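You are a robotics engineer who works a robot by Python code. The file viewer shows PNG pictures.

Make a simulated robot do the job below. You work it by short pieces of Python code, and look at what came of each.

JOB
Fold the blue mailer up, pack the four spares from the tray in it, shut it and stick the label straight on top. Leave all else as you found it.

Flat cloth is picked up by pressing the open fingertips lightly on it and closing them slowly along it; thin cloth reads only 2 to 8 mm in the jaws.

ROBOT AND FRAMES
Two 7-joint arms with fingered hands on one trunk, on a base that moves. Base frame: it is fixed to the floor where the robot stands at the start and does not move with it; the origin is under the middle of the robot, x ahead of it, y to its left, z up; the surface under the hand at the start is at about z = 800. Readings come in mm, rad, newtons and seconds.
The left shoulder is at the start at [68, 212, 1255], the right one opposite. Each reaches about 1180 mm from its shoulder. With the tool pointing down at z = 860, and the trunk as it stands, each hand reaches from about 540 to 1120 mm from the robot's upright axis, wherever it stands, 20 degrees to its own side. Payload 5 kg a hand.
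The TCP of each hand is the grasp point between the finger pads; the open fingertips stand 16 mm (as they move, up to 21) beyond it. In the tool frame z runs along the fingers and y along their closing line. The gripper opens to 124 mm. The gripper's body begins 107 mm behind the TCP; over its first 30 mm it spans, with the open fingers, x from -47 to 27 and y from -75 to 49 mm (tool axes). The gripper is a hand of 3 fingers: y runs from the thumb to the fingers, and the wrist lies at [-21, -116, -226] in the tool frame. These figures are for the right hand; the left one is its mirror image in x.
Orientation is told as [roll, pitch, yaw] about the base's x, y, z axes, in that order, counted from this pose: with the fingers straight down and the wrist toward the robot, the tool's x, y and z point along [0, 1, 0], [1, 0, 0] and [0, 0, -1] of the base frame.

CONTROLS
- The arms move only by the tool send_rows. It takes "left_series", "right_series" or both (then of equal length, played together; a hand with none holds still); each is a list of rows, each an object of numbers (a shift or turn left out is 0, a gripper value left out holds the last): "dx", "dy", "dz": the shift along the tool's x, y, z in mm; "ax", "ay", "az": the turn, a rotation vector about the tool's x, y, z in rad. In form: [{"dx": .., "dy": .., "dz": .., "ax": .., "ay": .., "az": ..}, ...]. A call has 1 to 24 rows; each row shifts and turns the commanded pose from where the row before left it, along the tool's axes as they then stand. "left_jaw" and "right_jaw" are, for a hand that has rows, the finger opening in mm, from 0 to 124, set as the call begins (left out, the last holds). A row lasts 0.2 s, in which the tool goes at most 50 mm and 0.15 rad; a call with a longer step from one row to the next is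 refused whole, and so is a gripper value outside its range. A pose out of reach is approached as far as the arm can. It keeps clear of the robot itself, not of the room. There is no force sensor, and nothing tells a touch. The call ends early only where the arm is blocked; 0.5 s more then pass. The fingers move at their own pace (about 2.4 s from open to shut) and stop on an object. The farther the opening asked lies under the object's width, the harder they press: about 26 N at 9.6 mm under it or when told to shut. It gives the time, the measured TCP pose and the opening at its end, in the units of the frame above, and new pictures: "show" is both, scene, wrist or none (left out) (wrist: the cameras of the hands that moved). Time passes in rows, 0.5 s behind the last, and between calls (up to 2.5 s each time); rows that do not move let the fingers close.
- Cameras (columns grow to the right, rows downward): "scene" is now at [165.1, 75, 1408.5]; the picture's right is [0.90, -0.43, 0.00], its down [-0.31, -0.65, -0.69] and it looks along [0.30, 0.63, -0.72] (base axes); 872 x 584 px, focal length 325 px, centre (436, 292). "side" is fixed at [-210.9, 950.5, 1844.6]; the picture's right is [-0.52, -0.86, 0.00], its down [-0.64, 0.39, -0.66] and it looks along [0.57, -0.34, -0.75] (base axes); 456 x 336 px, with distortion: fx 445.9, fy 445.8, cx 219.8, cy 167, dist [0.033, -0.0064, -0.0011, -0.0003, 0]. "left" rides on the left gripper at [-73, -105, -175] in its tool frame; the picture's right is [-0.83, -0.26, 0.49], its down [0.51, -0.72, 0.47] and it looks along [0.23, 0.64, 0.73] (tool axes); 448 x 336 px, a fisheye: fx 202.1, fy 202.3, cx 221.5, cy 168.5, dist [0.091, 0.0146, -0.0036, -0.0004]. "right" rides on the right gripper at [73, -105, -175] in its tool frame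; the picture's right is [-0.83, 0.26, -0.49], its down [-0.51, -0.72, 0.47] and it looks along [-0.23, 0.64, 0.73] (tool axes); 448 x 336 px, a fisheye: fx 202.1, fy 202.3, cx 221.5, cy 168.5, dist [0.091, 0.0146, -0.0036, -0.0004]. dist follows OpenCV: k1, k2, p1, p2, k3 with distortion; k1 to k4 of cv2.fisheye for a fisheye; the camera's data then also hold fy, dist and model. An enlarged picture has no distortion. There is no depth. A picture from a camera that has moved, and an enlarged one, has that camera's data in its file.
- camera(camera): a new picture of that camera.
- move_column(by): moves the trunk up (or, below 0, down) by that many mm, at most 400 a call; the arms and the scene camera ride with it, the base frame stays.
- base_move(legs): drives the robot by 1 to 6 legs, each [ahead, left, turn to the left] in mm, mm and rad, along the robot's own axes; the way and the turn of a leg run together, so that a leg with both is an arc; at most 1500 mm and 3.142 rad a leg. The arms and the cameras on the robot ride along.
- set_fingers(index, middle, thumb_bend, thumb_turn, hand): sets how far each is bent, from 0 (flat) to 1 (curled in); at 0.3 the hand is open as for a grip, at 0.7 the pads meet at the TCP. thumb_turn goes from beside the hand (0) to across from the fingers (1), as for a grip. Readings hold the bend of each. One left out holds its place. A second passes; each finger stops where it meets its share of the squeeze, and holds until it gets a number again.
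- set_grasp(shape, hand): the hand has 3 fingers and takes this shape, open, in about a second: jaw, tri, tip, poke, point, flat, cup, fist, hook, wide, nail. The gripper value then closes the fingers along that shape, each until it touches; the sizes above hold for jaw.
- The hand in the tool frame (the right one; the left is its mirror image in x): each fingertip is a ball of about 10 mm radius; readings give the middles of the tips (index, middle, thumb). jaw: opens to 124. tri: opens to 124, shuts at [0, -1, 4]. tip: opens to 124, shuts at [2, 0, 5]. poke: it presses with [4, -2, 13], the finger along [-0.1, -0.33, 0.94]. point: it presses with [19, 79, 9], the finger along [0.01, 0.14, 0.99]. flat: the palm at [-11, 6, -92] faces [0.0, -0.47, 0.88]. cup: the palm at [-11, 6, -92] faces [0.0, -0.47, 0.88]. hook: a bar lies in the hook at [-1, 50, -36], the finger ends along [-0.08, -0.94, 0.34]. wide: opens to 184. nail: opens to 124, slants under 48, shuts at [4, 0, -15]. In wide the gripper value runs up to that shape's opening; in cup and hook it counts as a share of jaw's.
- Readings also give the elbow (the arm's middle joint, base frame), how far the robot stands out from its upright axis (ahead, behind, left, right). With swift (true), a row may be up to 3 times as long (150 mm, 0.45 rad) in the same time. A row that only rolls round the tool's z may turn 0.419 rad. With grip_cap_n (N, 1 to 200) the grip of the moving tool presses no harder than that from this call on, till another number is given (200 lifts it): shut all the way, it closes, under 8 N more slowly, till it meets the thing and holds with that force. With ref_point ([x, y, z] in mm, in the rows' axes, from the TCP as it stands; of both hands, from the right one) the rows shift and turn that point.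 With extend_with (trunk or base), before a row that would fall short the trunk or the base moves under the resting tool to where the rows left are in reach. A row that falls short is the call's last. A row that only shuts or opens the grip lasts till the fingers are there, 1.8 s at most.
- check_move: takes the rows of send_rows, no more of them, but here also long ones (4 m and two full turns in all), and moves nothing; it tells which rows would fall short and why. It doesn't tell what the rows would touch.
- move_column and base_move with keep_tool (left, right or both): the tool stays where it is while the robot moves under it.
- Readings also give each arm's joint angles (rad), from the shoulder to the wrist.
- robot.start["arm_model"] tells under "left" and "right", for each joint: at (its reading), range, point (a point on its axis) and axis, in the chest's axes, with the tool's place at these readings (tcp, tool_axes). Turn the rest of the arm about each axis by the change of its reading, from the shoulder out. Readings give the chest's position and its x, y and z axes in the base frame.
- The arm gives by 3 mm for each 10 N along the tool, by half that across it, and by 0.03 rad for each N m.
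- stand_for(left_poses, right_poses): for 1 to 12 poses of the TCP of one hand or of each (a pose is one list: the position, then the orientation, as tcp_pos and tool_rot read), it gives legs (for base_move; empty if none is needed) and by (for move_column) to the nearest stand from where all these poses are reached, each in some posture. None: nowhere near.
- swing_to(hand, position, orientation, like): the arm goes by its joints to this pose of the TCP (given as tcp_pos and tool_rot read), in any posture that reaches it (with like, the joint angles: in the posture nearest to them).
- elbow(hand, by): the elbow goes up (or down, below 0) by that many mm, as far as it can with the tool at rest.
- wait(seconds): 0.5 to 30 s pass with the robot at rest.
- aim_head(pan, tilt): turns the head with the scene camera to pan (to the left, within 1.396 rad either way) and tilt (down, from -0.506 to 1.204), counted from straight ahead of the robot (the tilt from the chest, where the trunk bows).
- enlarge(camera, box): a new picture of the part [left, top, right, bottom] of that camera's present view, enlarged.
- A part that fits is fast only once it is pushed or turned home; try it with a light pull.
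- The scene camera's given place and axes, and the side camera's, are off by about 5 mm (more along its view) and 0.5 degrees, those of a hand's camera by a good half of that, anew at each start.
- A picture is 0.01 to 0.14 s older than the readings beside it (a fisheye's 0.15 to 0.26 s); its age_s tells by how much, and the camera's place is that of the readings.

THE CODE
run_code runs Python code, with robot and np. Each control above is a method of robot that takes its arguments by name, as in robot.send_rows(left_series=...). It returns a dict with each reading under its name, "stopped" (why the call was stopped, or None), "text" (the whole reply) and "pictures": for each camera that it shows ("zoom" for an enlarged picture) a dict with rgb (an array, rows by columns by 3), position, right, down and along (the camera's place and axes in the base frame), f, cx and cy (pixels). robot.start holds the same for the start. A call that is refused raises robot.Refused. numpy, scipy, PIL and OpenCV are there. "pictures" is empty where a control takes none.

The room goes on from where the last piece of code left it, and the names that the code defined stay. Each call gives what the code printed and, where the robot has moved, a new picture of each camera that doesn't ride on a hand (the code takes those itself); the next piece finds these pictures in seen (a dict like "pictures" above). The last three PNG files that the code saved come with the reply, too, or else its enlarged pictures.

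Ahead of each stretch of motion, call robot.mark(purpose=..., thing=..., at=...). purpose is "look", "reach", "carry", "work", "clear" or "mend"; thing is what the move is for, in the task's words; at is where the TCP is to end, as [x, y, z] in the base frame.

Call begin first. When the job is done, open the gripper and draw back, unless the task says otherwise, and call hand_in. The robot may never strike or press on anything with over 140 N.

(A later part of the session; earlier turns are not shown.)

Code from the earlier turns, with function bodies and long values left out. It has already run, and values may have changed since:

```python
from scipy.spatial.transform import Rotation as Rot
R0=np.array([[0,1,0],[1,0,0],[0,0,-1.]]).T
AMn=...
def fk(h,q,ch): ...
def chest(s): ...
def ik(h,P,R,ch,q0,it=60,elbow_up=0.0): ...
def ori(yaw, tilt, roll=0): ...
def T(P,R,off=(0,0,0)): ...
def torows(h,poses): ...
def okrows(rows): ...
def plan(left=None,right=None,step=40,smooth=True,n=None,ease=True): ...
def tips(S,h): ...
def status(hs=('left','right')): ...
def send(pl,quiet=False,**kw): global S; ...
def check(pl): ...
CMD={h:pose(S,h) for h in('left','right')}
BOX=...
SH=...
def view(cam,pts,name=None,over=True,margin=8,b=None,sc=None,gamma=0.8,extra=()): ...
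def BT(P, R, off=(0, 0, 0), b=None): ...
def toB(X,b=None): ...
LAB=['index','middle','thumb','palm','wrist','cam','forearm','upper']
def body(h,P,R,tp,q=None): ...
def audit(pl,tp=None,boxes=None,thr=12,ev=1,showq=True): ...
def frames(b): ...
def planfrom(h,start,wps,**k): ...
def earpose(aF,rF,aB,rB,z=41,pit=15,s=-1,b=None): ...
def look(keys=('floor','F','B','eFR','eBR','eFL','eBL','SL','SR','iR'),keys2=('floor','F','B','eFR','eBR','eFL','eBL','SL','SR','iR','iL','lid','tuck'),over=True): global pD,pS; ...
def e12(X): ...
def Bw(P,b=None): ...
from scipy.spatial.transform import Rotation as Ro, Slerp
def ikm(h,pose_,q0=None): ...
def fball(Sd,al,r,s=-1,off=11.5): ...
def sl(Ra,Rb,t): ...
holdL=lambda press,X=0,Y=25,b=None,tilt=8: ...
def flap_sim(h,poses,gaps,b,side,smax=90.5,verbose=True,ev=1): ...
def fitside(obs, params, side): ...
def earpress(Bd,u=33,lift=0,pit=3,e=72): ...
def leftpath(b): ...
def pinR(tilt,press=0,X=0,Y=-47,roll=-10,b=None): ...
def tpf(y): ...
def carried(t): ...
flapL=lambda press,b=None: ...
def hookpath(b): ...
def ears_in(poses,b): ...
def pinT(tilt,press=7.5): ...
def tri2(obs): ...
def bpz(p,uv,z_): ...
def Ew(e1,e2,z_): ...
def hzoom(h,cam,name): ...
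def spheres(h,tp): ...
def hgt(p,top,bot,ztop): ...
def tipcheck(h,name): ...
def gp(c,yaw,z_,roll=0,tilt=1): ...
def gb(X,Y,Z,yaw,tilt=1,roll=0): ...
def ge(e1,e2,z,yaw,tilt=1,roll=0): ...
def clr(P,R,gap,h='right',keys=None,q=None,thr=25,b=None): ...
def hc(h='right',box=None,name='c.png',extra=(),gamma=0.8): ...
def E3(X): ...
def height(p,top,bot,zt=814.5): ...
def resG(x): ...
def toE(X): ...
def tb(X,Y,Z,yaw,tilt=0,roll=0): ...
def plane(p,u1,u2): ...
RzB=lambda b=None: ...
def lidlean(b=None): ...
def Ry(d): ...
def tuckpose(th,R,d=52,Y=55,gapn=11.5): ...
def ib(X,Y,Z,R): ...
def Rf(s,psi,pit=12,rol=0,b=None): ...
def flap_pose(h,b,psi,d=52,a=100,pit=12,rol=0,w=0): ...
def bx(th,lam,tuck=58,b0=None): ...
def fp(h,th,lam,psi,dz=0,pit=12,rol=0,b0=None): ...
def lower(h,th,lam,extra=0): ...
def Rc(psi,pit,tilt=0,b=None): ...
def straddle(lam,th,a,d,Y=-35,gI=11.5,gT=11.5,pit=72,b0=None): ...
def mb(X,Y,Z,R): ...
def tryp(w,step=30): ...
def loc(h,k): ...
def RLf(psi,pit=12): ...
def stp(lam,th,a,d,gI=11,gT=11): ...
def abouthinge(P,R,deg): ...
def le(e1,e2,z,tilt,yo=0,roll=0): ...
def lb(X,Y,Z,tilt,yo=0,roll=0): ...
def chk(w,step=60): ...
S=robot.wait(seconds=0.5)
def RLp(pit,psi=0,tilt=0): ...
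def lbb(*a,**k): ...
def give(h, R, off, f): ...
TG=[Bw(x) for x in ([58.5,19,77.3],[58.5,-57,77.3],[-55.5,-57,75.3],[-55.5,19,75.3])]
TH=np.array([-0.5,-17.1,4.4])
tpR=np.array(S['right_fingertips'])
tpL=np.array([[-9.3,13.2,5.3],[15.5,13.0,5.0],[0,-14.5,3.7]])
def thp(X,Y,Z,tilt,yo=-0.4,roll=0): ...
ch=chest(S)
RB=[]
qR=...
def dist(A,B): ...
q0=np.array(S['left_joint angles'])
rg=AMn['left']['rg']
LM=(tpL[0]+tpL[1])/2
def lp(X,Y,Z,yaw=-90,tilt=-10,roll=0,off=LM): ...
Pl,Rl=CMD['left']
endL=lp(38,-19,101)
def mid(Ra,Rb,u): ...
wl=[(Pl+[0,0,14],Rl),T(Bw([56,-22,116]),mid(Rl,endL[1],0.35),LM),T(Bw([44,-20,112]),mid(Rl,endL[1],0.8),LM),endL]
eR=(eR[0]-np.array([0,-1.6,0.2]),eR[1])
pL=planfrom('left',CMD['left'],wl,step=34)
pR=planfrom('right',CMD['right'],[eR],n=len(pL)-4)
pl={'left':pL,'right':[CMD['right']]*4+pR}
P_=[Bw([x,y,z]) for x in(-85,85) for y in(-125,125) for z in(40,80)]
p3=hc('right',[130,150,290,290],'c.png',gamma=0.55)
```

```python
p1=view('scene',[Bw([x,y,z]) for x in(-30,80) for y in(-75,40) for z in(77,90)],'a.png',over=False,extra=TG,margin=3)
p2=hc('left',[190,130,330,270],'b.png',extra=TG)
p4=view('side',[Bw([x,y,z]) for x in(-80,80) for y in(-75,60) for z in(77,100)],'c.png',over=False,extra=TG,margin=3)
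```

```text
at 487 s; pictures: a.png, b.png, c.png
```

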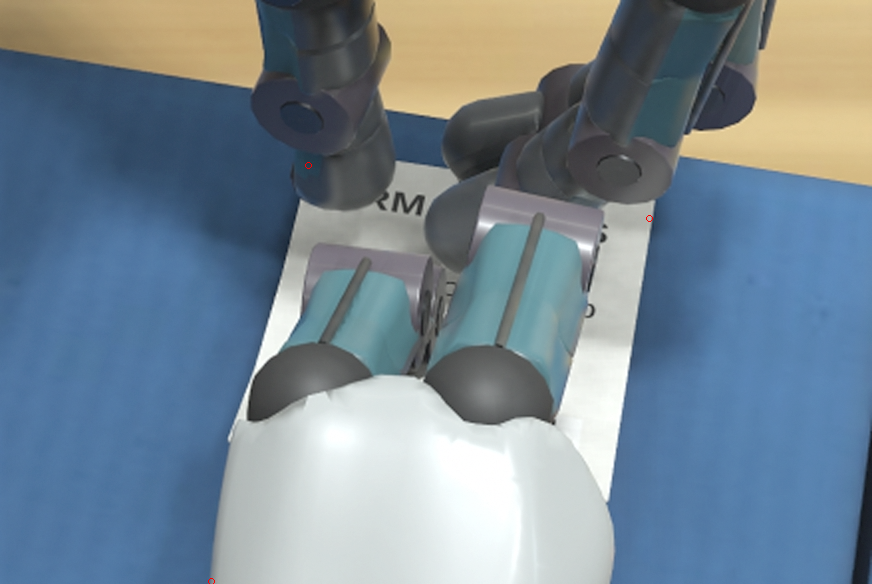

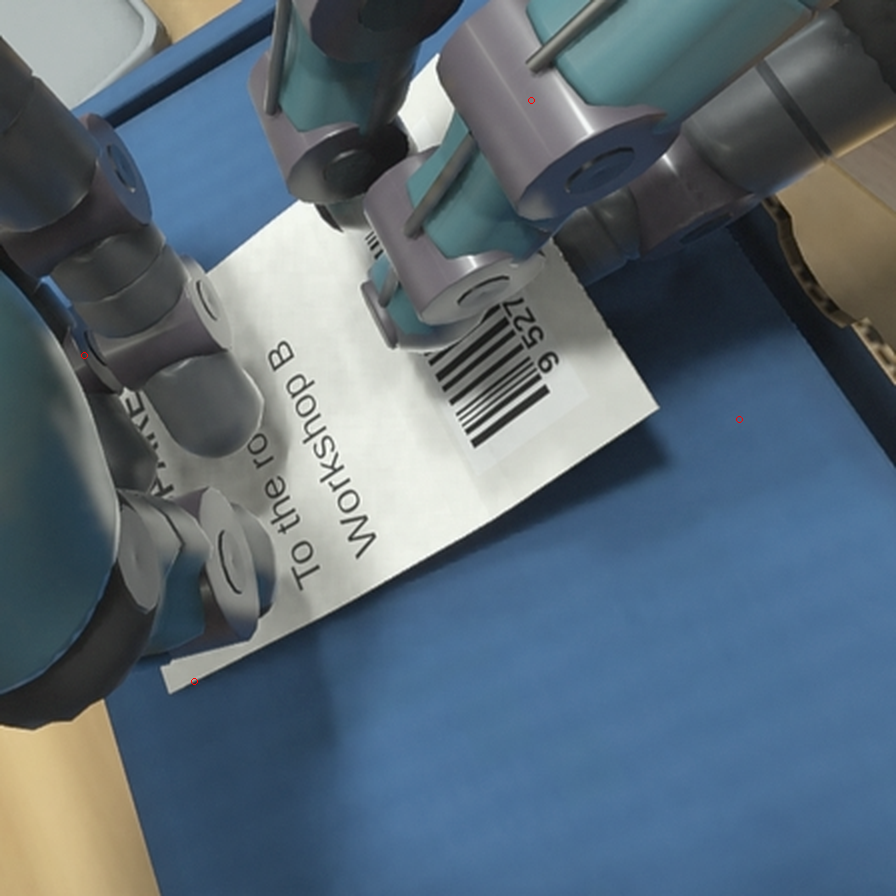

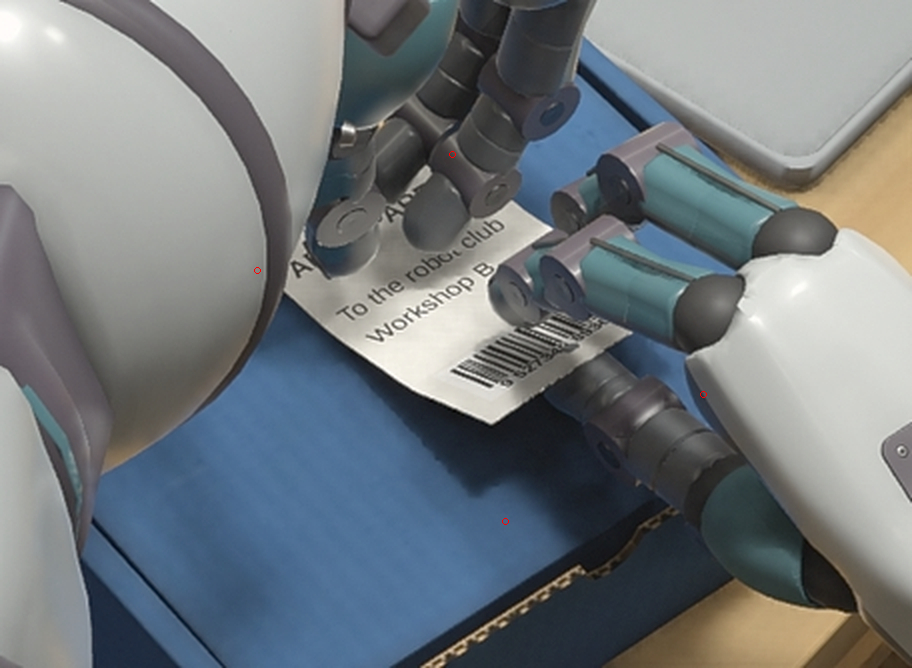

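```python
for n_,uv in(('far edge',(397,161)),('far edge',(445,168)),('left edge',(298,203)),('left edge',(276,292)),('right edge',(655,200)),('right edge',(641,290))): print(n_,toB(bpz(p1,uv,877.8)).round(1))
print('back edge',toB(bpz(p1,(0,49),877.8)).round(1),toB(bpz(p1,(871,186),877.8)).round(1))
print('lcam FL',toB(bpz(p2,(170,693),877.8)).round(1),toB(bpz(p2,(330,612),877.8)).round(1),'back',toB(bpz(p2,(106,700),877.8)).round(1),toB(bpz(p2,(160,895),877.8)).round(1))
X,e=tri2([(p2,(659,408)),(p4,(492,425)),(p3,(384,294))]); print('NL',toB(X).round(1),e)
X,e=tri2([(p2,(659,408)),(p4,(492,425)),(p1,(229,440))]); print('NL',toB(X).round(1),e)
```

```text
far edge [63.8 -0.  77.3]
far edge [ 63.9 -10.8  77.3]
left edge [47.2 19.4 77.3]
left edge [21.2 19.6 77.3]
right edge [ 64.1 -57.5  77.3]
right edge [ 37.8 -57.7  77.3]
back edge [78.9 93.8 77.3] [  77.9 -103.8   77.3]
lcam FL [64.3 19.  77.3] [27.  18.4 77.3] back [78.4 14.7 77.3] [79.2 51.2 77.3]
NL [-43.9  18.9 107.4] 2.2284625816593184
NL [-44.3  18.2 108.5] 0.583593593420103
at 487 s; pictures: none, as the robot has not moved
```

```python
biasL=np.array([0.3,-0.5,-0.7])
def lpress(X,Y,f,Z=87.2,yaw=-90,tilt=-10,roll=0,off=LM):
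    P,R=lp(X,Y,Z,yaw,tilt,roll,off); return (P-biasL-give('left',R,off,f)-[0,0,0.04*f],R)
print(give('left',lp(0,0,0)[1],LM,22).round(1))
Pr,Rr=CMD['right']; eR=(Pr+RzB()@[-4.6,0.2,0],Rr)
pL=[lpress(37,-19,0,101),lpress(35.5,-19,0,97),lpress(34.5,-19,0,93),lpress(34,-19,0,89.5),lpress(34,-19,0),lpress(34,-19,6),lpress(34,-19,13),lpress(34,-19,19),lpress(34,-19,22)]
pR=planfrom('right',CMD['right'],[eR],n=3); pR+= [eR]*(len(pL)-3)
pl={'left':pL,'right':pR}
audit(pl,{'left':tpL},thr=-50,showq=False)
robot.mark(purpose='work',thing='label',at=pL[-1][0].round().tolist())
send(pl)
print(toB(tips(S,'right')).round(1),toB(tips(S,'left')).round(1))
p1=view('scene',P_,'a.png',over=False,extra=TG)
p2=hc('left',[190,130,330,270],'b.png',extra=TG)
p4=view('side',[Bw([x,y,z]) for x in(-80,80) for y in(-75,60) for z in(77,100)],'c.png',over=False,extra=TG,margin=3)
```

```text
[ -1.4 -14.6  10.7]
0 hands 25 index/middle
1 hands 25 index/middle
2 hands 25 index/middle
3 hands 24 index/middle
4 hands 24 index/middle
5 hands 24 index/middle
6 hands 25 index/middle
7 hands 26 index/middle
8 hands 26 index/middle
left P [427.3 480.1 894. ] err [ 3.  -9.2  9.8] [-0.9 -0.   0.1] gap 8.1 bend [0.68, 0.67, 0.68, 1.0] elb [89.9, 816.9, 1220.8] 
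   tips [[420.8, 466.7, 886.7], [442.9, 468.9, 886.6], [425.7, 494.9, 892.6]] tool [[-7.9, 13.6, 5.2], [14.3, 13.9, 5.3], [0.0, -14.5, 3.7]] 
   q [1.428, 0.393, -1.574, 1.386, 1.679, -1.059, -0.885]
right P [353.8 453.9 913.8] err [-1.7 -1.9 -0.4] [-0.1 -0.1 -0.1] gap 11.6 bend [0.67, 0.67, 0.65, 1.0] elb [-157.6, 54.1, 894.5] 
   tips [[364.8, 464.8, 923.7], [367.0, 439.0, 923.2], [347.9, 454.0, 896.9]] tool [[9.7, 14.7, 5.2], [-16.2, 14.0, 5.2], [0.7, -17.5, 3.6]] 
   q [0.042, 0.204, -0.588, 1.962, 1.669, 0.834, -1.696]
[[-28.2 -10.  123.2]
 [-28.8 -35.9 122.7]
 [-46.2 -18.9  96.4]] [[ 27.7 -14.2  86.2]
 [ 49.9 -14.4  86.1]
 [ 35.6  13.4  92.1]]
at 489 s; pictures: scene, side, a.png, b.png, c.png
```

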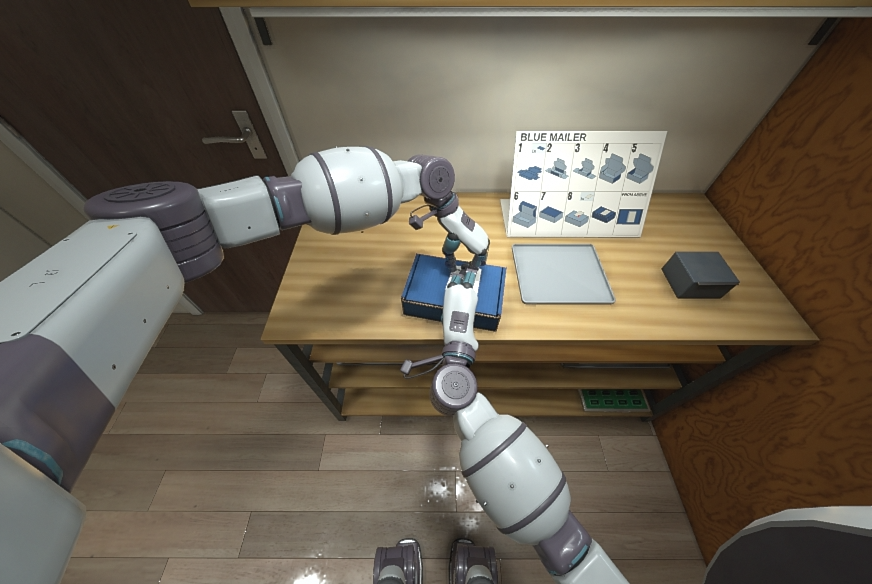

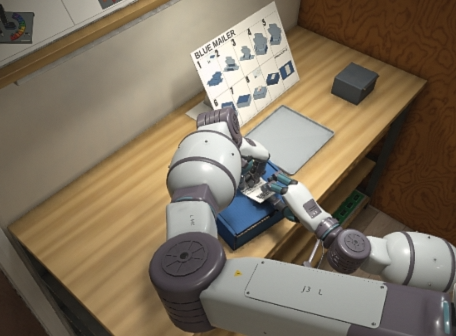

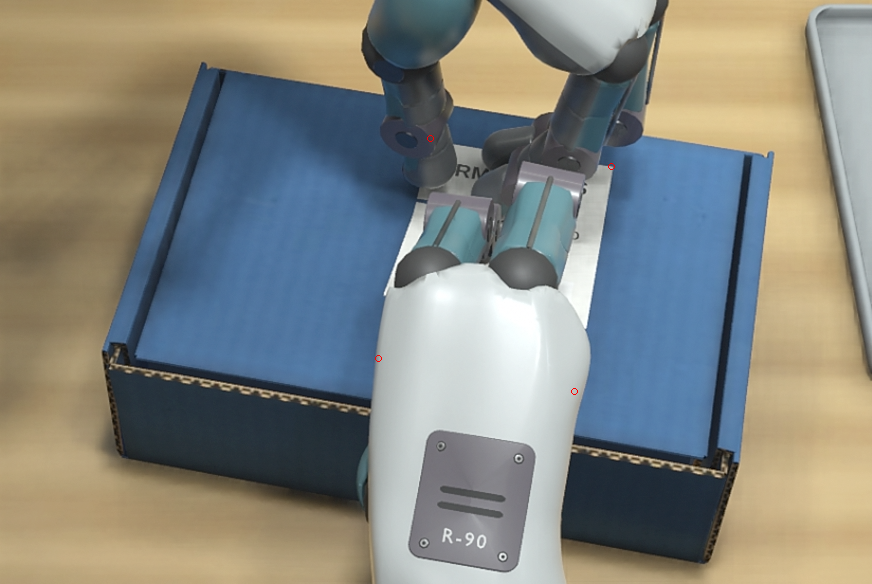

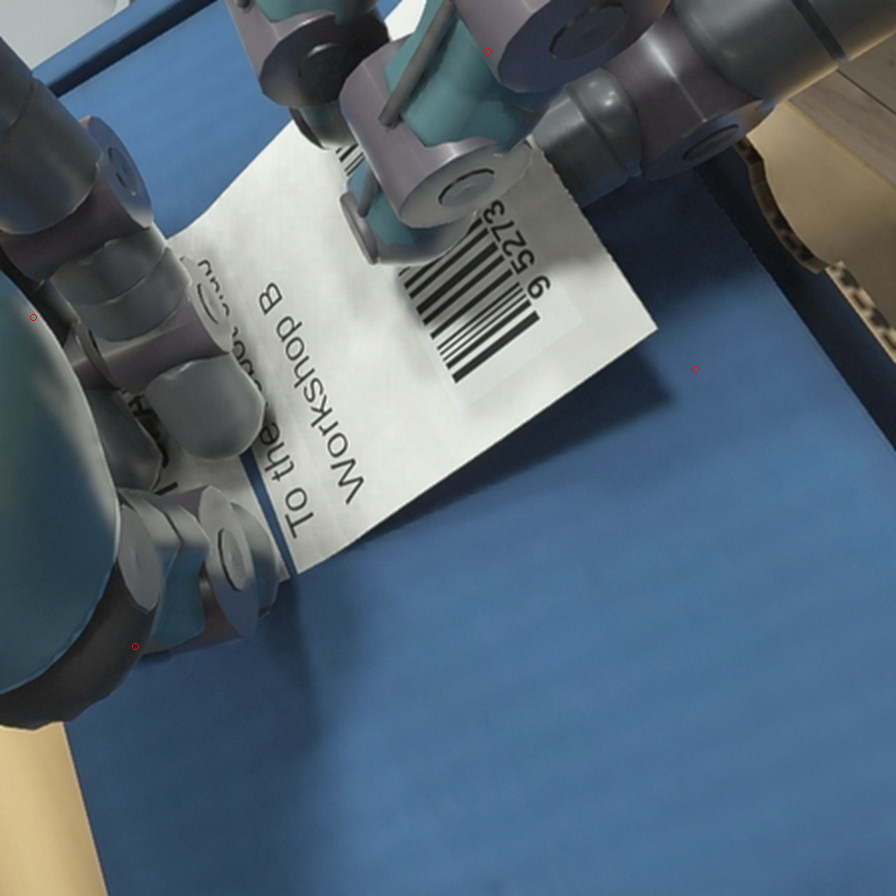

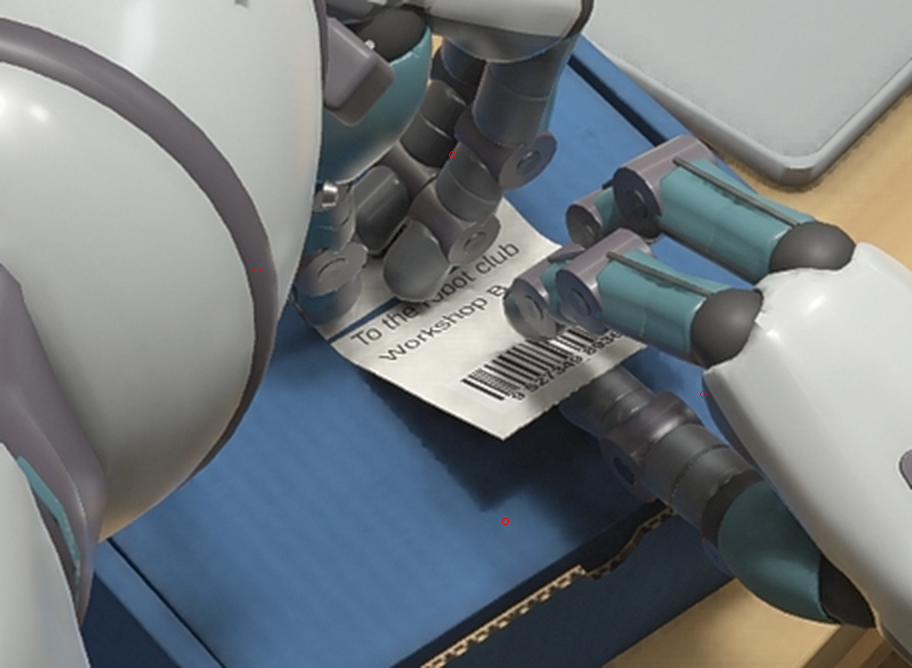

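```python
biasR=np.array([0,-1.6,-0.2])
def thc(*a,**k): P,R=thp(*a,**k); return (P-biasR,R)
print(toB(CMD['right'][0]+biasR+CMD['right'][1]@TH).round(1))
w=[thc(-45.5,-20,95,47),thc(-48.5,-20,93,34),thc(-57,-20,92,22)]
pl=plan(right=w,step=22)
audit(pl,thr=7); check(pl)
```

```text
[-43.6 -20.   96.6]
0 hands 26 index/middle
1 hands 25 index/middle
2 hands 24 index/middle
3 hands 24 index/middle
4 hands 22 palm/middle
5 hands 18 palm/middle
6 hands 17 palm/middle
7 hands 17 index/middle
8 hands 17 index/middle
right q end [ 0.17  0.1  -0.48  2.12  2.59  1.25 -2.47] min margin 0.27 j 5 elb [-111.  116.  889.]
9 rows: every row is in reach
right fingertips at the last pose, as now bent (base frame): [[366.0, 466.0, 904.0], [368.0, 441.0, 904.0], [336.0, 455.0, 894.0]]
at 489 s; pictures: scene, side
```

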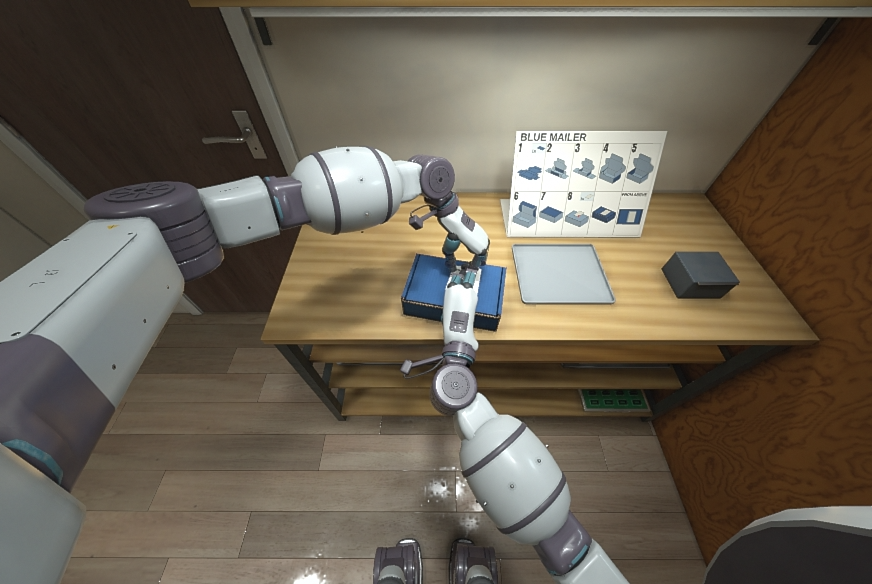

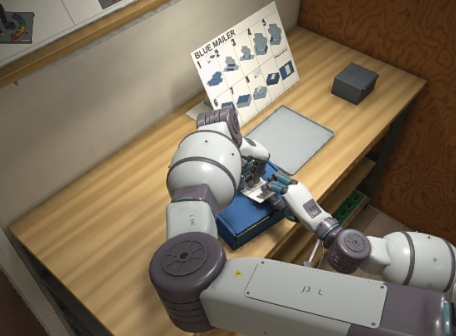

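```python
robot.mark(purpose='clear',thing='label',at=w[-1][0].round().tolist())
send(pl); status(('left',))
print(toB(tips(S,'right')).round(1),toB(tips(S,'left')).round(1))
def look3():
    global p1,p2,p4
    p1=view('scene',P_,'a.png',over=False,extra=TG)
    p2=hc('left',[190,110,350,270],'b.png',extra=TG)
    p4=view('side',[Bw([x,y,z]) for x in(-80,80) for y in(-75,60) for z in(77,100)],'c.png',over=False,extra=TG,margin=3)
look3()
```

```text
right P [353.1 454.5 903.1] err [ 1.8 -0.8 -0.1] [-0.  -0.2 -0.1] gap 9.2 bend [0.67, 0.67, 0.67, 1.0] elb [-66.0, 77.4, 896.6] 
   tips [[367.6, 465.7, 903.8], [371.4, 440.0, 903.7], [340.0, 453.1, 893.3]] tool [[9.7, 14.7, 5.2], [-16.2, 15.7, 5.8], [-0.1, -15.9, 4.1]] 
   q [0.239, 0.209, -0.564, 2.124, 2.62, 1.321, -2.354]
left P [425.5 484.  895.2] err [ 1.2 -5.3 11. ] [-0.9  0.1  0.2] gap 8.0 bend [0.68, 0.67, 0.68, 1.0] elb [88.7, 817.1, 1219.6] 
   tips [[419.2, 470.0, 887.9], [442.9, 472.7, 887.7], [423.8, 498.8, 893.9]] tool [[-7.8, 14.2, 5.1], [16.1, 14.2, 5.2], [0.0, -14.5, 3.7]] 
   q [1.431, 0.396, -1.574, 1.389, 1.677, -1.061, -0.881]
[[-25.3  -9.4 103.3]
 [-24.4 -35.3 103.2]
 [-54.1 -19.   92.8]] [[ 26.4 -10.7  87.4]
 [ 50.3 -10.6  87.2]
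 [ 34.1  17.4  93.4]]
at 492 s; pictures: scene, side, a.png, b.png, c.png
```

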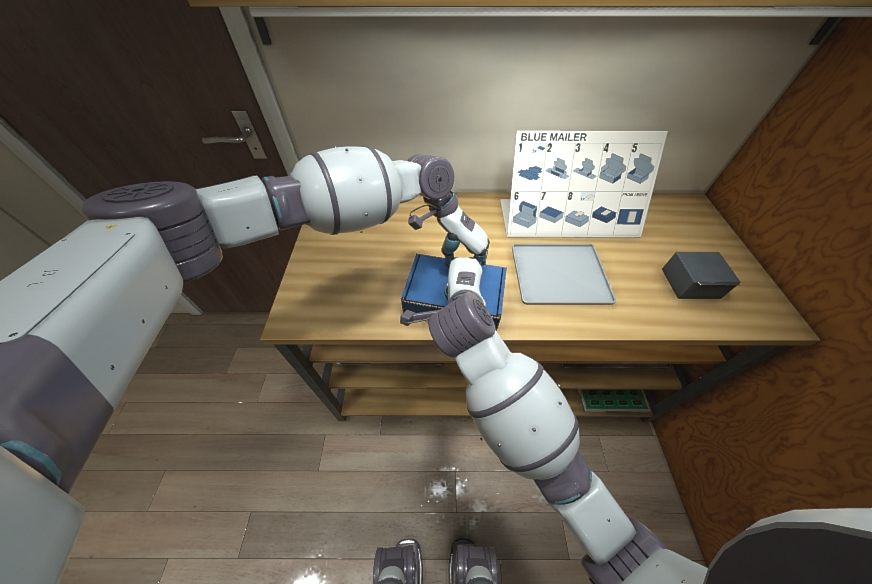

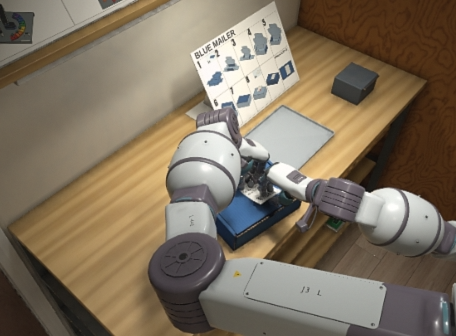

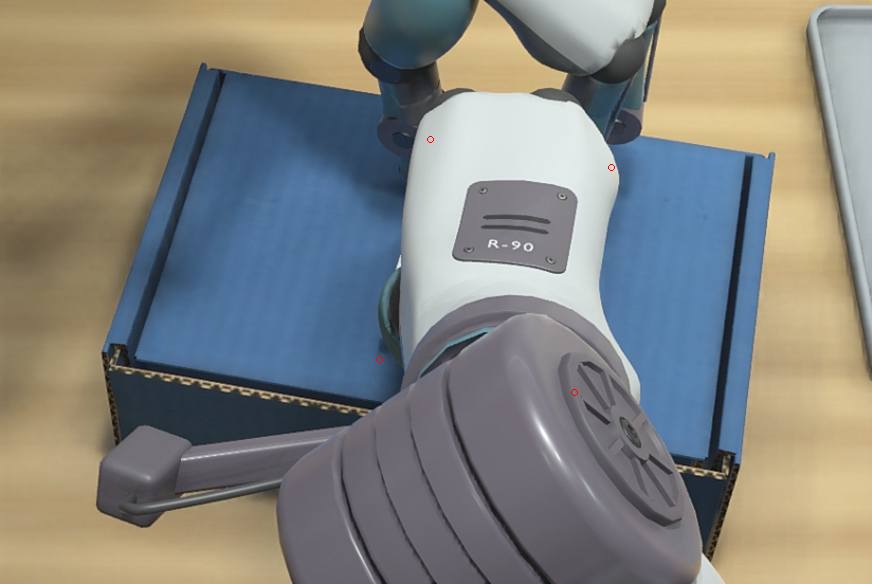

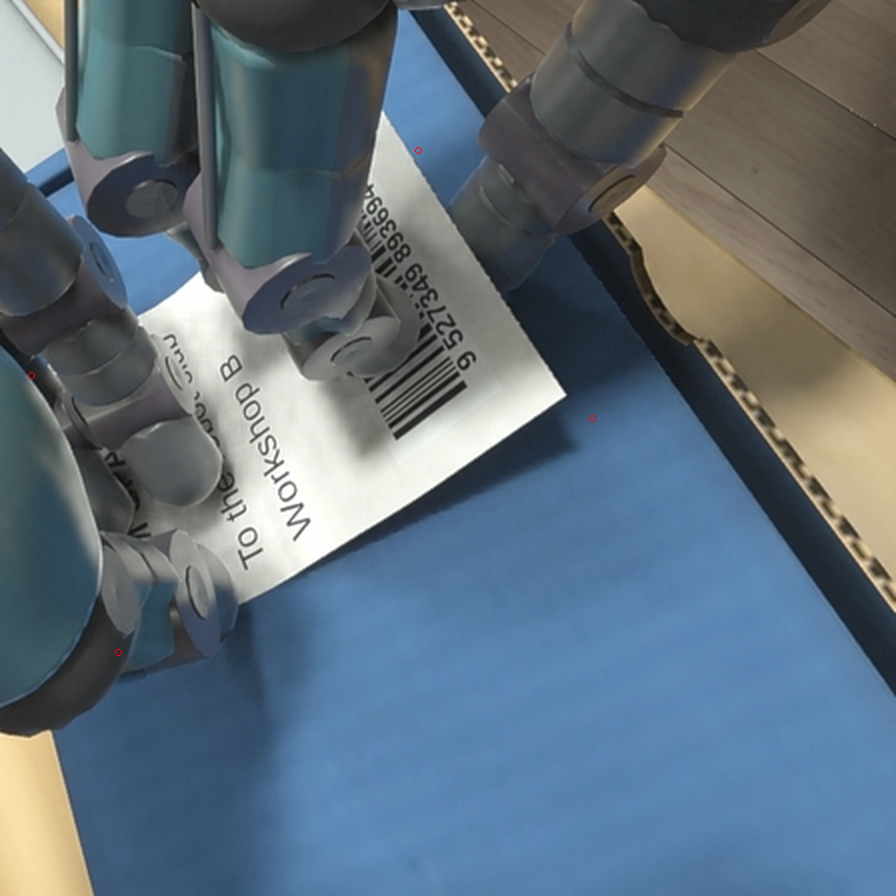

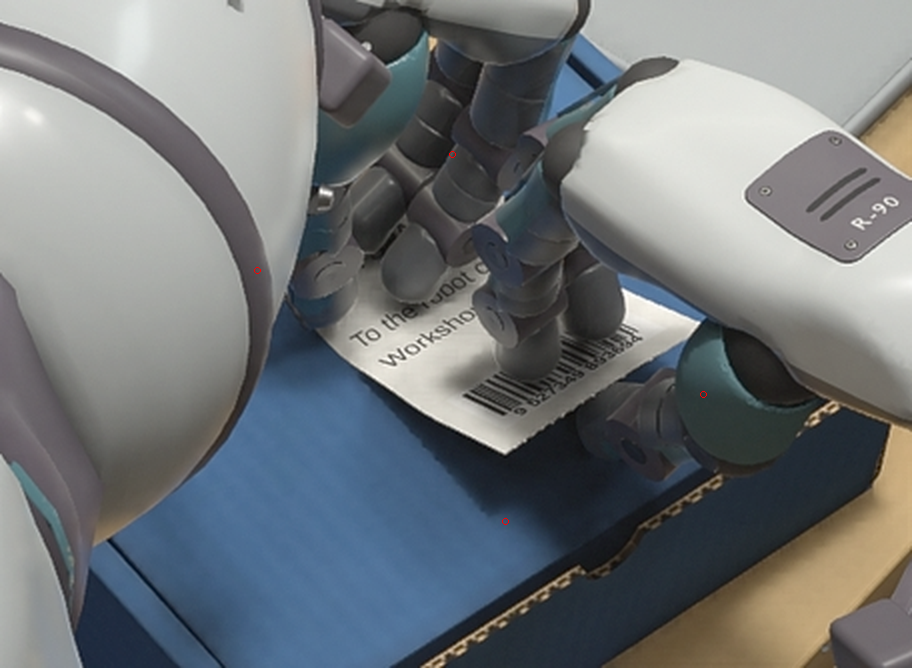

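```python
tpR=np.array([[9.7,14.7,5.2],[-16.2,14.6,5.3],[0,-16.5,4.1]]); FM=(tpR[0]+tpR[1])/2
def fm(X,Y,Z,tilt,yo=0,roll=0): P,R=BT([X,Y,Z],ori(yo,tilt,roll),FM); return (P-biasR,R)
print(toB(CMD['right'][0]+biasR+CMD['right'][1]@FM).round(1))
M=frames(BOX)['F']; print(toB(SH['F']@M[:3,:2].T+M[:3,3]).round(1))
w=[fm(-45,-23,105,23),fm(-66,-22,109,28),fm(-95,-21,103,38),fm(-109,-20,78,49),fm(-104,-19,50,55),fm(-90,-19,42,56)]
pl=plan(right=w,step=24)
audit(pl,{'right':tpR},thr=9); check(pl)
for P,R in pl['right']: print(toB(tpR@R.T+P+biasR).round().tolist())
```

```text
[-27.3 -23.  103.1]
[[ -77.   118.3    1.5]
 [ -79.7  118.3   77.5]
 [ -79.7   11.    77.5]
 [ -79.4    8.    69.5]
 [ -79.3    0.    66.5]
 [ -79.4   -8.    69.5]
 [ -79.7  -11.    77.5]
 [ -79.7 -118.3   77.5]
 [ -77.  -118.3    1.5]]
0 hands 28 palm/middle; r F 8 thumb; r lid 9 thumb; r tuck 9 thumb
1 r F 7 thumb
7 r F 9 middle
8 r table 6 thumb; r F 0 middle; r tuck 8 middle
right q end [ 0.01  0.29 -0.74  1.88  1.59  0.98 -1.53] min margin 0.26 j 5 elb [-164.   15.  903.]
9 rows: every row is in reach
right fingertips at the last pose, as now bent (base frame): [[303.0, 463.0, 842.0], [306.0, 438.0, 843.0], [286.0, 452.0, 818.0]]
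[[-39.0, -10.0, 104.0], [-39.0, -36.0, 104.0], [-68.0, -20.0, 93.0]]
[[-58.0, -9.0, 108.0], [-58.0, -35.0, 108.0], [-87.0, -19.0, 95.0]]
[[-77.0, -9.0, 109.0], [-78.0, -35.0, 109.0], [-105.0, -18.0, 93.0]]
[[-92.0, -8.0, 104.0], [-93.0, -34.0, 104.0], [-118.0, -18.0, 87.0]]
[[-102.0, -8.0, 97.0], [-102.0, -33.0, 97.0], [-126.0, -17.0, 77.0]]
[[-108.0, -7.0, 83.0], [-108.0, -33.0, 83.0], [-130.0, -17.0, 61.0]]
[[-107.0, -7.0, 60.0], [-107.0, -32.0, 60.0], [-127.0, -16.0, 36.0]]
[[-99.0, -6.0, 46.0], [-99.0, -32.0, 45.0], [-117.0, -16.0, 21.0]]
[[-90.0, -6.0, 42.0], [-90.0, -32.0, 42.0], [-108.0, -16.0, 17.0]]
at 492 s; pictures: scene, side
```

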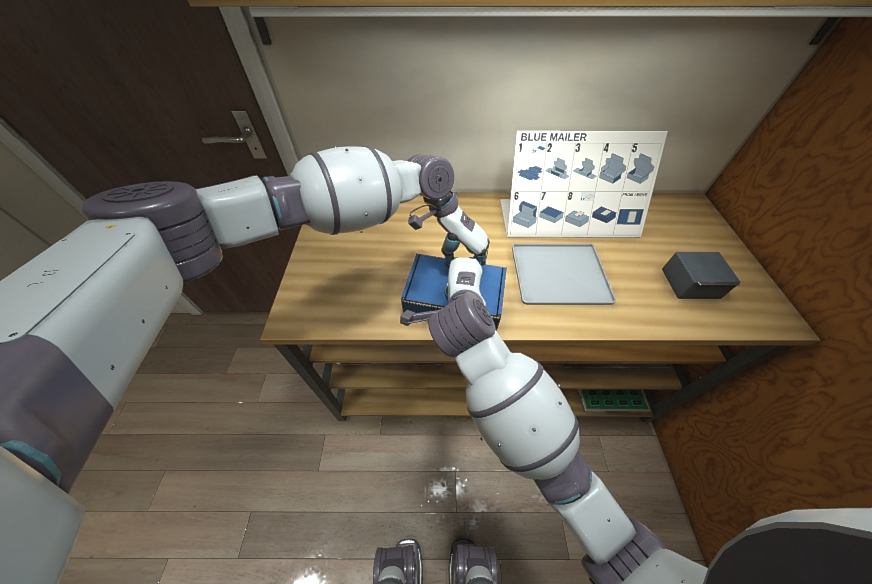

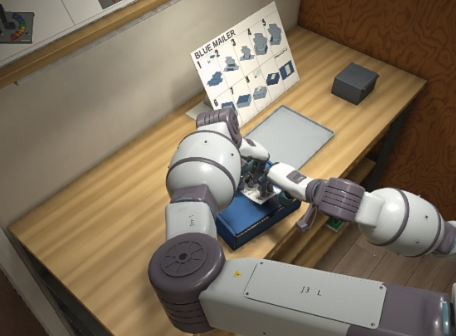

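```python
pl=plan(right=[fm(-47,-23,105.5,23)],n=3)
robot.mark(purpose='clear',thing='label',at=pl['right'][-1][0].round().tolist())
send(pl); status(('left',)); look3()
```

```text
right P [333.3 451.5 905. ] err [ 1.6 -1.5 -0.3] [-0.   0.3 -0.5] gap 9.2 bend [0.67, 0.67, 0.67, 1.0] elb [-82.0, 70.4, 895.4] 
   tips [[347.8, 462.7, 905.9], [351.5, 437.0, 905.7], [320.3, 450.1, 895.1]] tool [[9.7, 14.7, 5.2], [-16.2, 15.7, 5.8], [-0.1, -15.9, 4.1]] 
   q [0.206, 0.216, -0.583, 2.161, 2.585, 1.326, -2.34]
left P [426.  483.9 895.4] err [ 1.7 -5.4 11.2] [-0.8 -0.1  0.2] gap 7.4 bend [0.68, 0.67, 0.68, 1.0] elb [88.7, 817.1, 1219.6] 
   tips [[418.1, 470.9, 887.6], [443.5, 472.6, 888.0], [424.3, 498.7, 894.1]] tool [[-9.3, 13.1, 5.8], [16.1, 14.2, 5.2], [0.0, -14.5, 3.7]] 
   q [1.431, 0.398, -1.574, 1.391, 1.674, -1.059, -0.881]
at 494 s; pictures: scene, side, a.png, b.png, c.png
```

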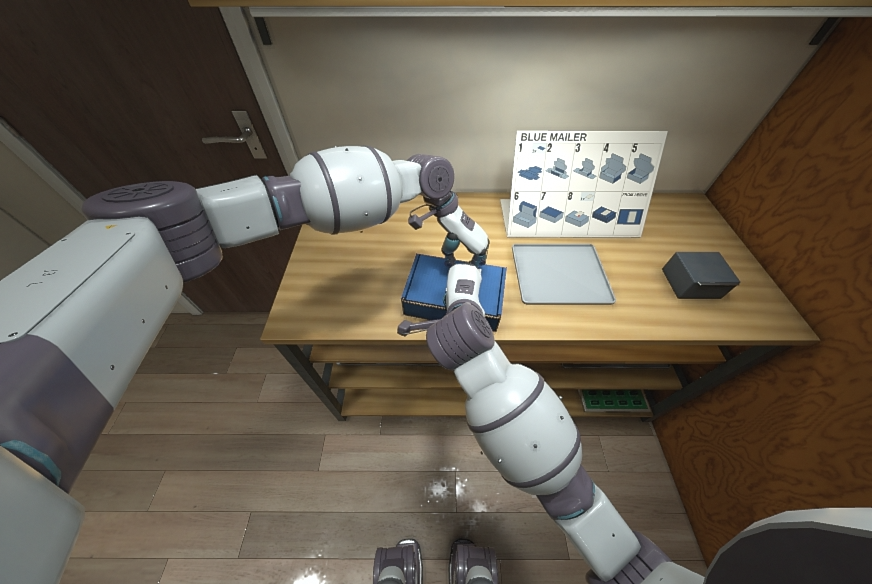

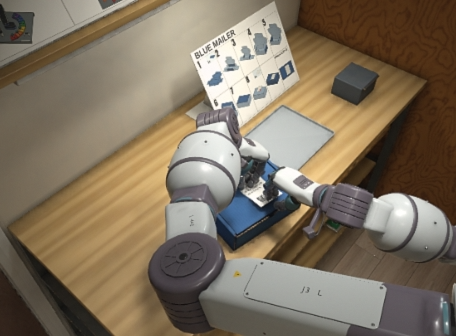

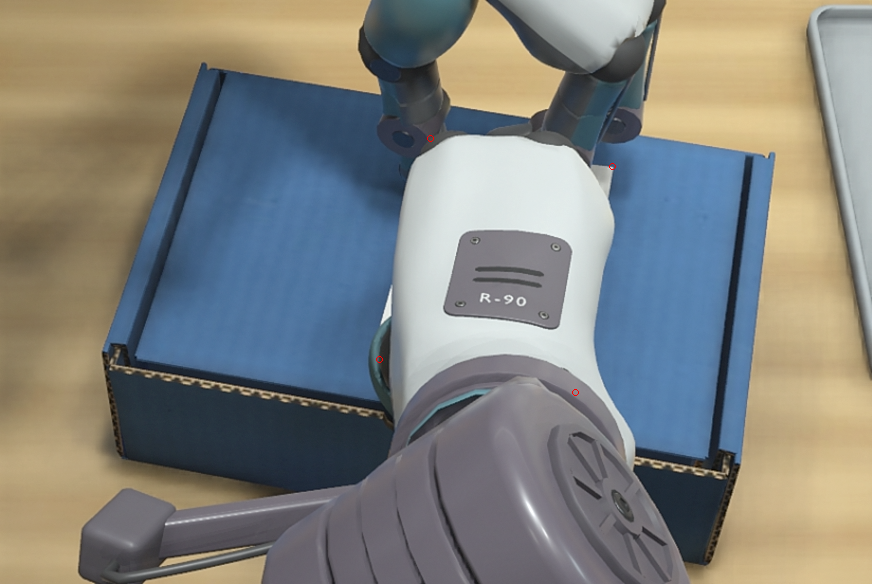

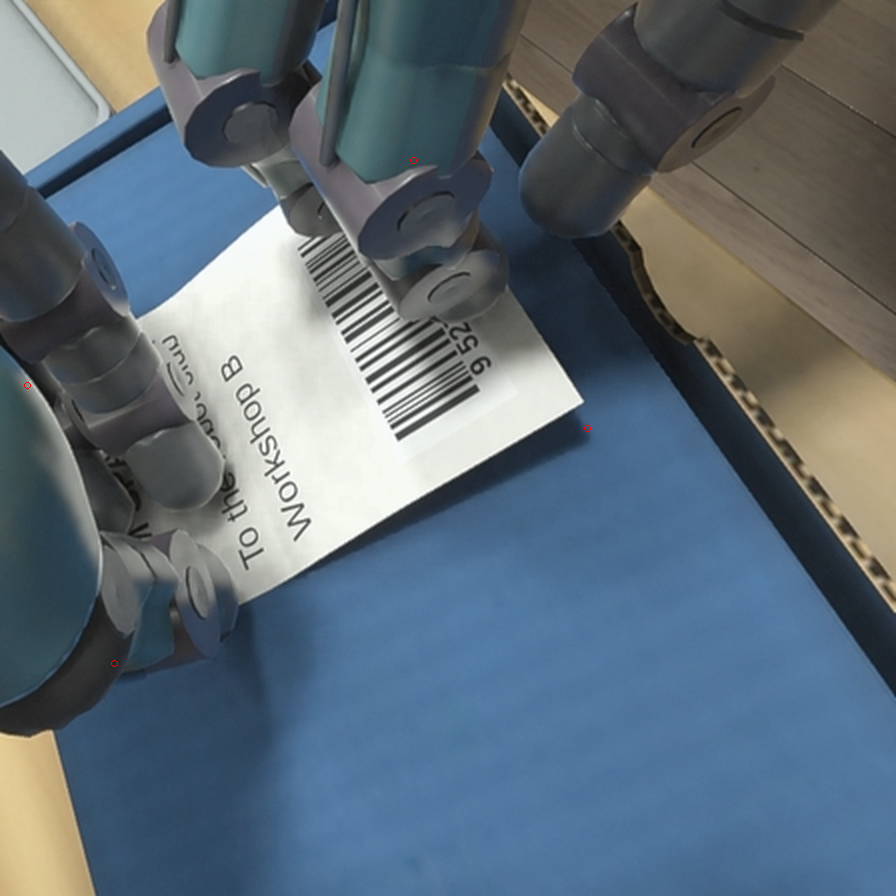

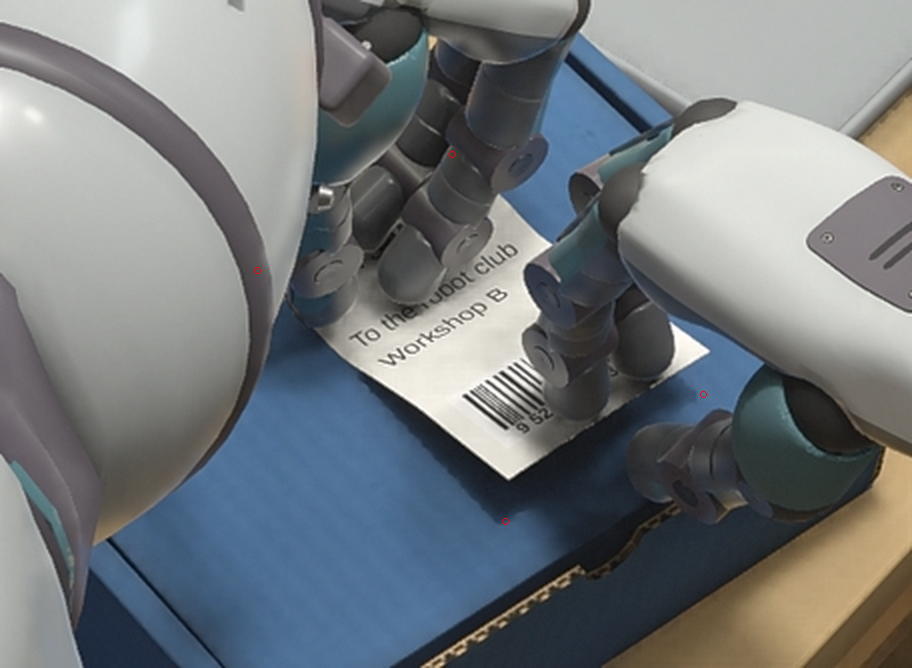

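```python
w=[fm(-68,-22,110,28),fm(-95,-21,104,38),fm(-108,-20,82,49),fm(-103,-19,57,55),fm(-91.5,-19,50,56)]
pl=plan(right=w,step=24)
audit(pl,{'right':tpR},thr=8)
robot.mark(purpose='reach',thing='blue mailer',at=w[-1][0].round().tolist())
send(pl); status(('left',)); print(toB(tips(S,'right')).round(1)); look3()
```

```text
0 r F 7 thumb
7 r F 1 middle
right q end [ 0.01  0.29 -0.74  1.9   1.61  0.99 -1.55] min margin 0.32 j 4 elb [-164.   13.  903.]
right P [290.6 451.9 841.7] err [ 0.6 -0.6  0.2] [ 0.   0.  -0.3] gap 9.1 bend [0.67, 0.67, 0.67, 1.0] elb [-158.6, 11.8, 902.0] 
   tips [[302.1, 462.8, 851.0], [304.2, 437.1, 850.0], [285.1, 451.2, 826.2]] tool [[9.7, 14.7, 5.2], [-16.1, 13.6, 5.3], [-0.1, -15.9, 4.1]] 
   q [0.023, 0.302, -0.756, 1.906, 1.623, 1.005, -1.553]
left P [425.5 483.3 895.6] err [ 1.2 -6.  11.4] [-0.8 -0.1  0.2] gap 7.8 bend [0.68, 0.67, 0.68, 1.0] elb [89.0, 820.0, 1220.0] 
   tips [[417.6, 470.3, 887.8], [443.0, 472.0, 888.2], [423.8, 498.1, 894.3]] tool [[-9.3, 13.1, 5.8], [16.1, 14.2, 5.2], [0.0, -14.5, 3.7]] 
   q [1.433, 0.396, -1.574, 1.389, 1.676, -1.059, -0.883]
[[ -90.8   -5.2   50.5]
 [ -91.4  -31.    49.5]
 [-108.9  -14.9   25.7]]
at 496 s; pictures: scene, side, a.png, b.png, c.png
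```

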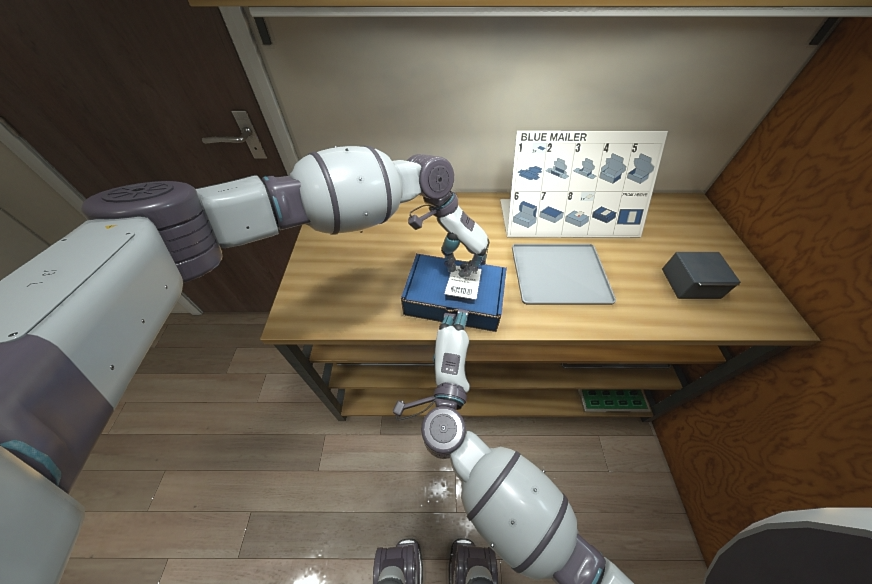

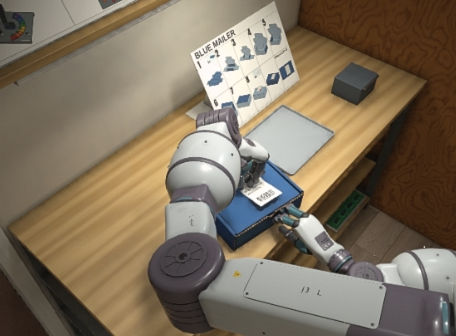

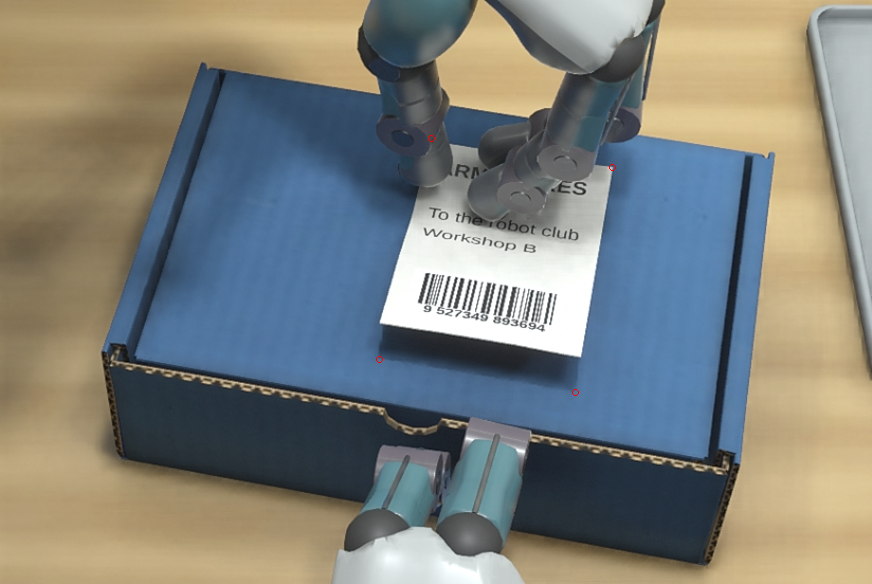

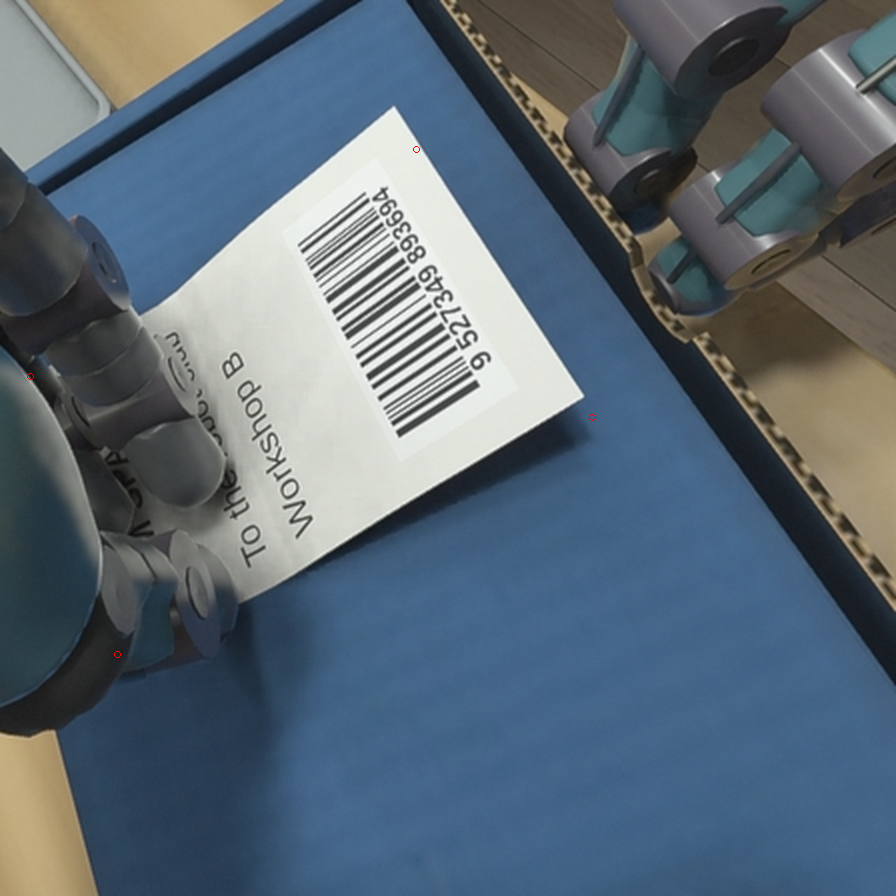

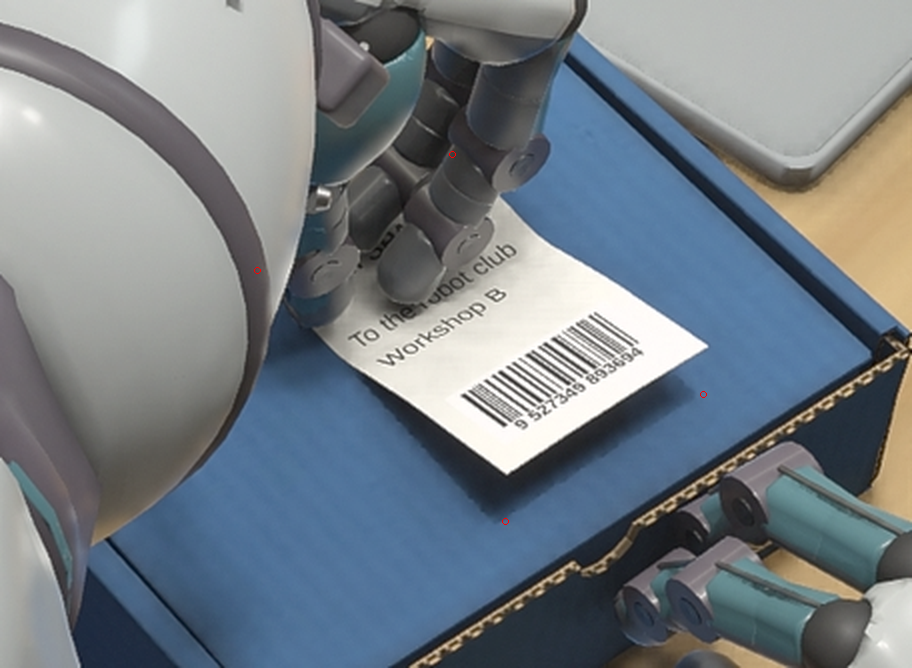

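```python
xs=[29,20,9,-3,-15,-26,-35,-41,-44]; fs=[18,15,14,14,14,14,14,14,14]; ro=[0,0,0,0,0.5,1.2,2,2.6,3]
pl={'left':[lpress(x,-20,f,Z=86.9+0.0132*(x-34)+0.22*r,roll=r) for x,f,r in zip(xs,fs,ro)]}
print(okrows(torows('left',pl['left']))); audit(pl,{'left':tpL},thr=-50); 
robot.mark(purpose='work',thing='label',at=pl['left'][-1][0].round().tolist())
send(pl); status(('right',)); print(toB(tips(S,'left')).round(1),toB(tips(S,'right')).round(1)); look3()
```

```text
True
6 hands 34 index/index
7 hands 28 index/index
8 hands 26 index/index
left q end [ 1.42  0.52 -1.64  1.68  1.51 -0.97 -0.68] min margin 0.8 j 2 elb [  47.  864. 1225.]
left P [347.9 473.5 893.7] err [ 3.3 -0.9  6. ] [-0.3 -0.3  0.1] gap 7.3 bend [0.66, 0.68, 0.68, 1.0] elb [49.3, 864.3, 1229.8] 
   tips [[341.4, 460.4, 885.6], [365.8, 462.3, 887.1], [346.3, 488.3, 892.5]] tool [[-8.4, 13.4, 5.5], [16.1, 14.2, 5.2], [0.0, -14.5, 3.7]] 
   q [1.438, 0.524, -1.639, 1.695, 1.515, -0.958, -0.674]
right P [292.6 452.3 841.4] err [ 2.6 -0.2 -0.1] [-0.   0.  -0.2] gap 10.3 bend [0.67, 0.67, 0.67, 1.0] elb [-158.6, 11.8, 902.0] 
   tips [[304.0, 463.3, 850.7], [305.8, 439.4, 851.7], [287.1, 451.6, 825.9]] tool [[9.7, 14.7, 5.2], [-14.2, 15.1, 4.0], [-0.1, -15.9, 4.1]] 
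   q [0.023, 0.302, -0.756, 1.906, 1.62, 1.005, -1.55]
[[-52.  -11.8  85.1]
 [-27.5 -12.6  86.6]
 [-44.   15.4  92. ]] [[ -88.8   -5.    50.2]
 [ -89.6  -28.9   51.2]
 [-106.8  -14.7   25.4]]
at 498 s; pictures: scene, side, a.png, b.png, c.png
```

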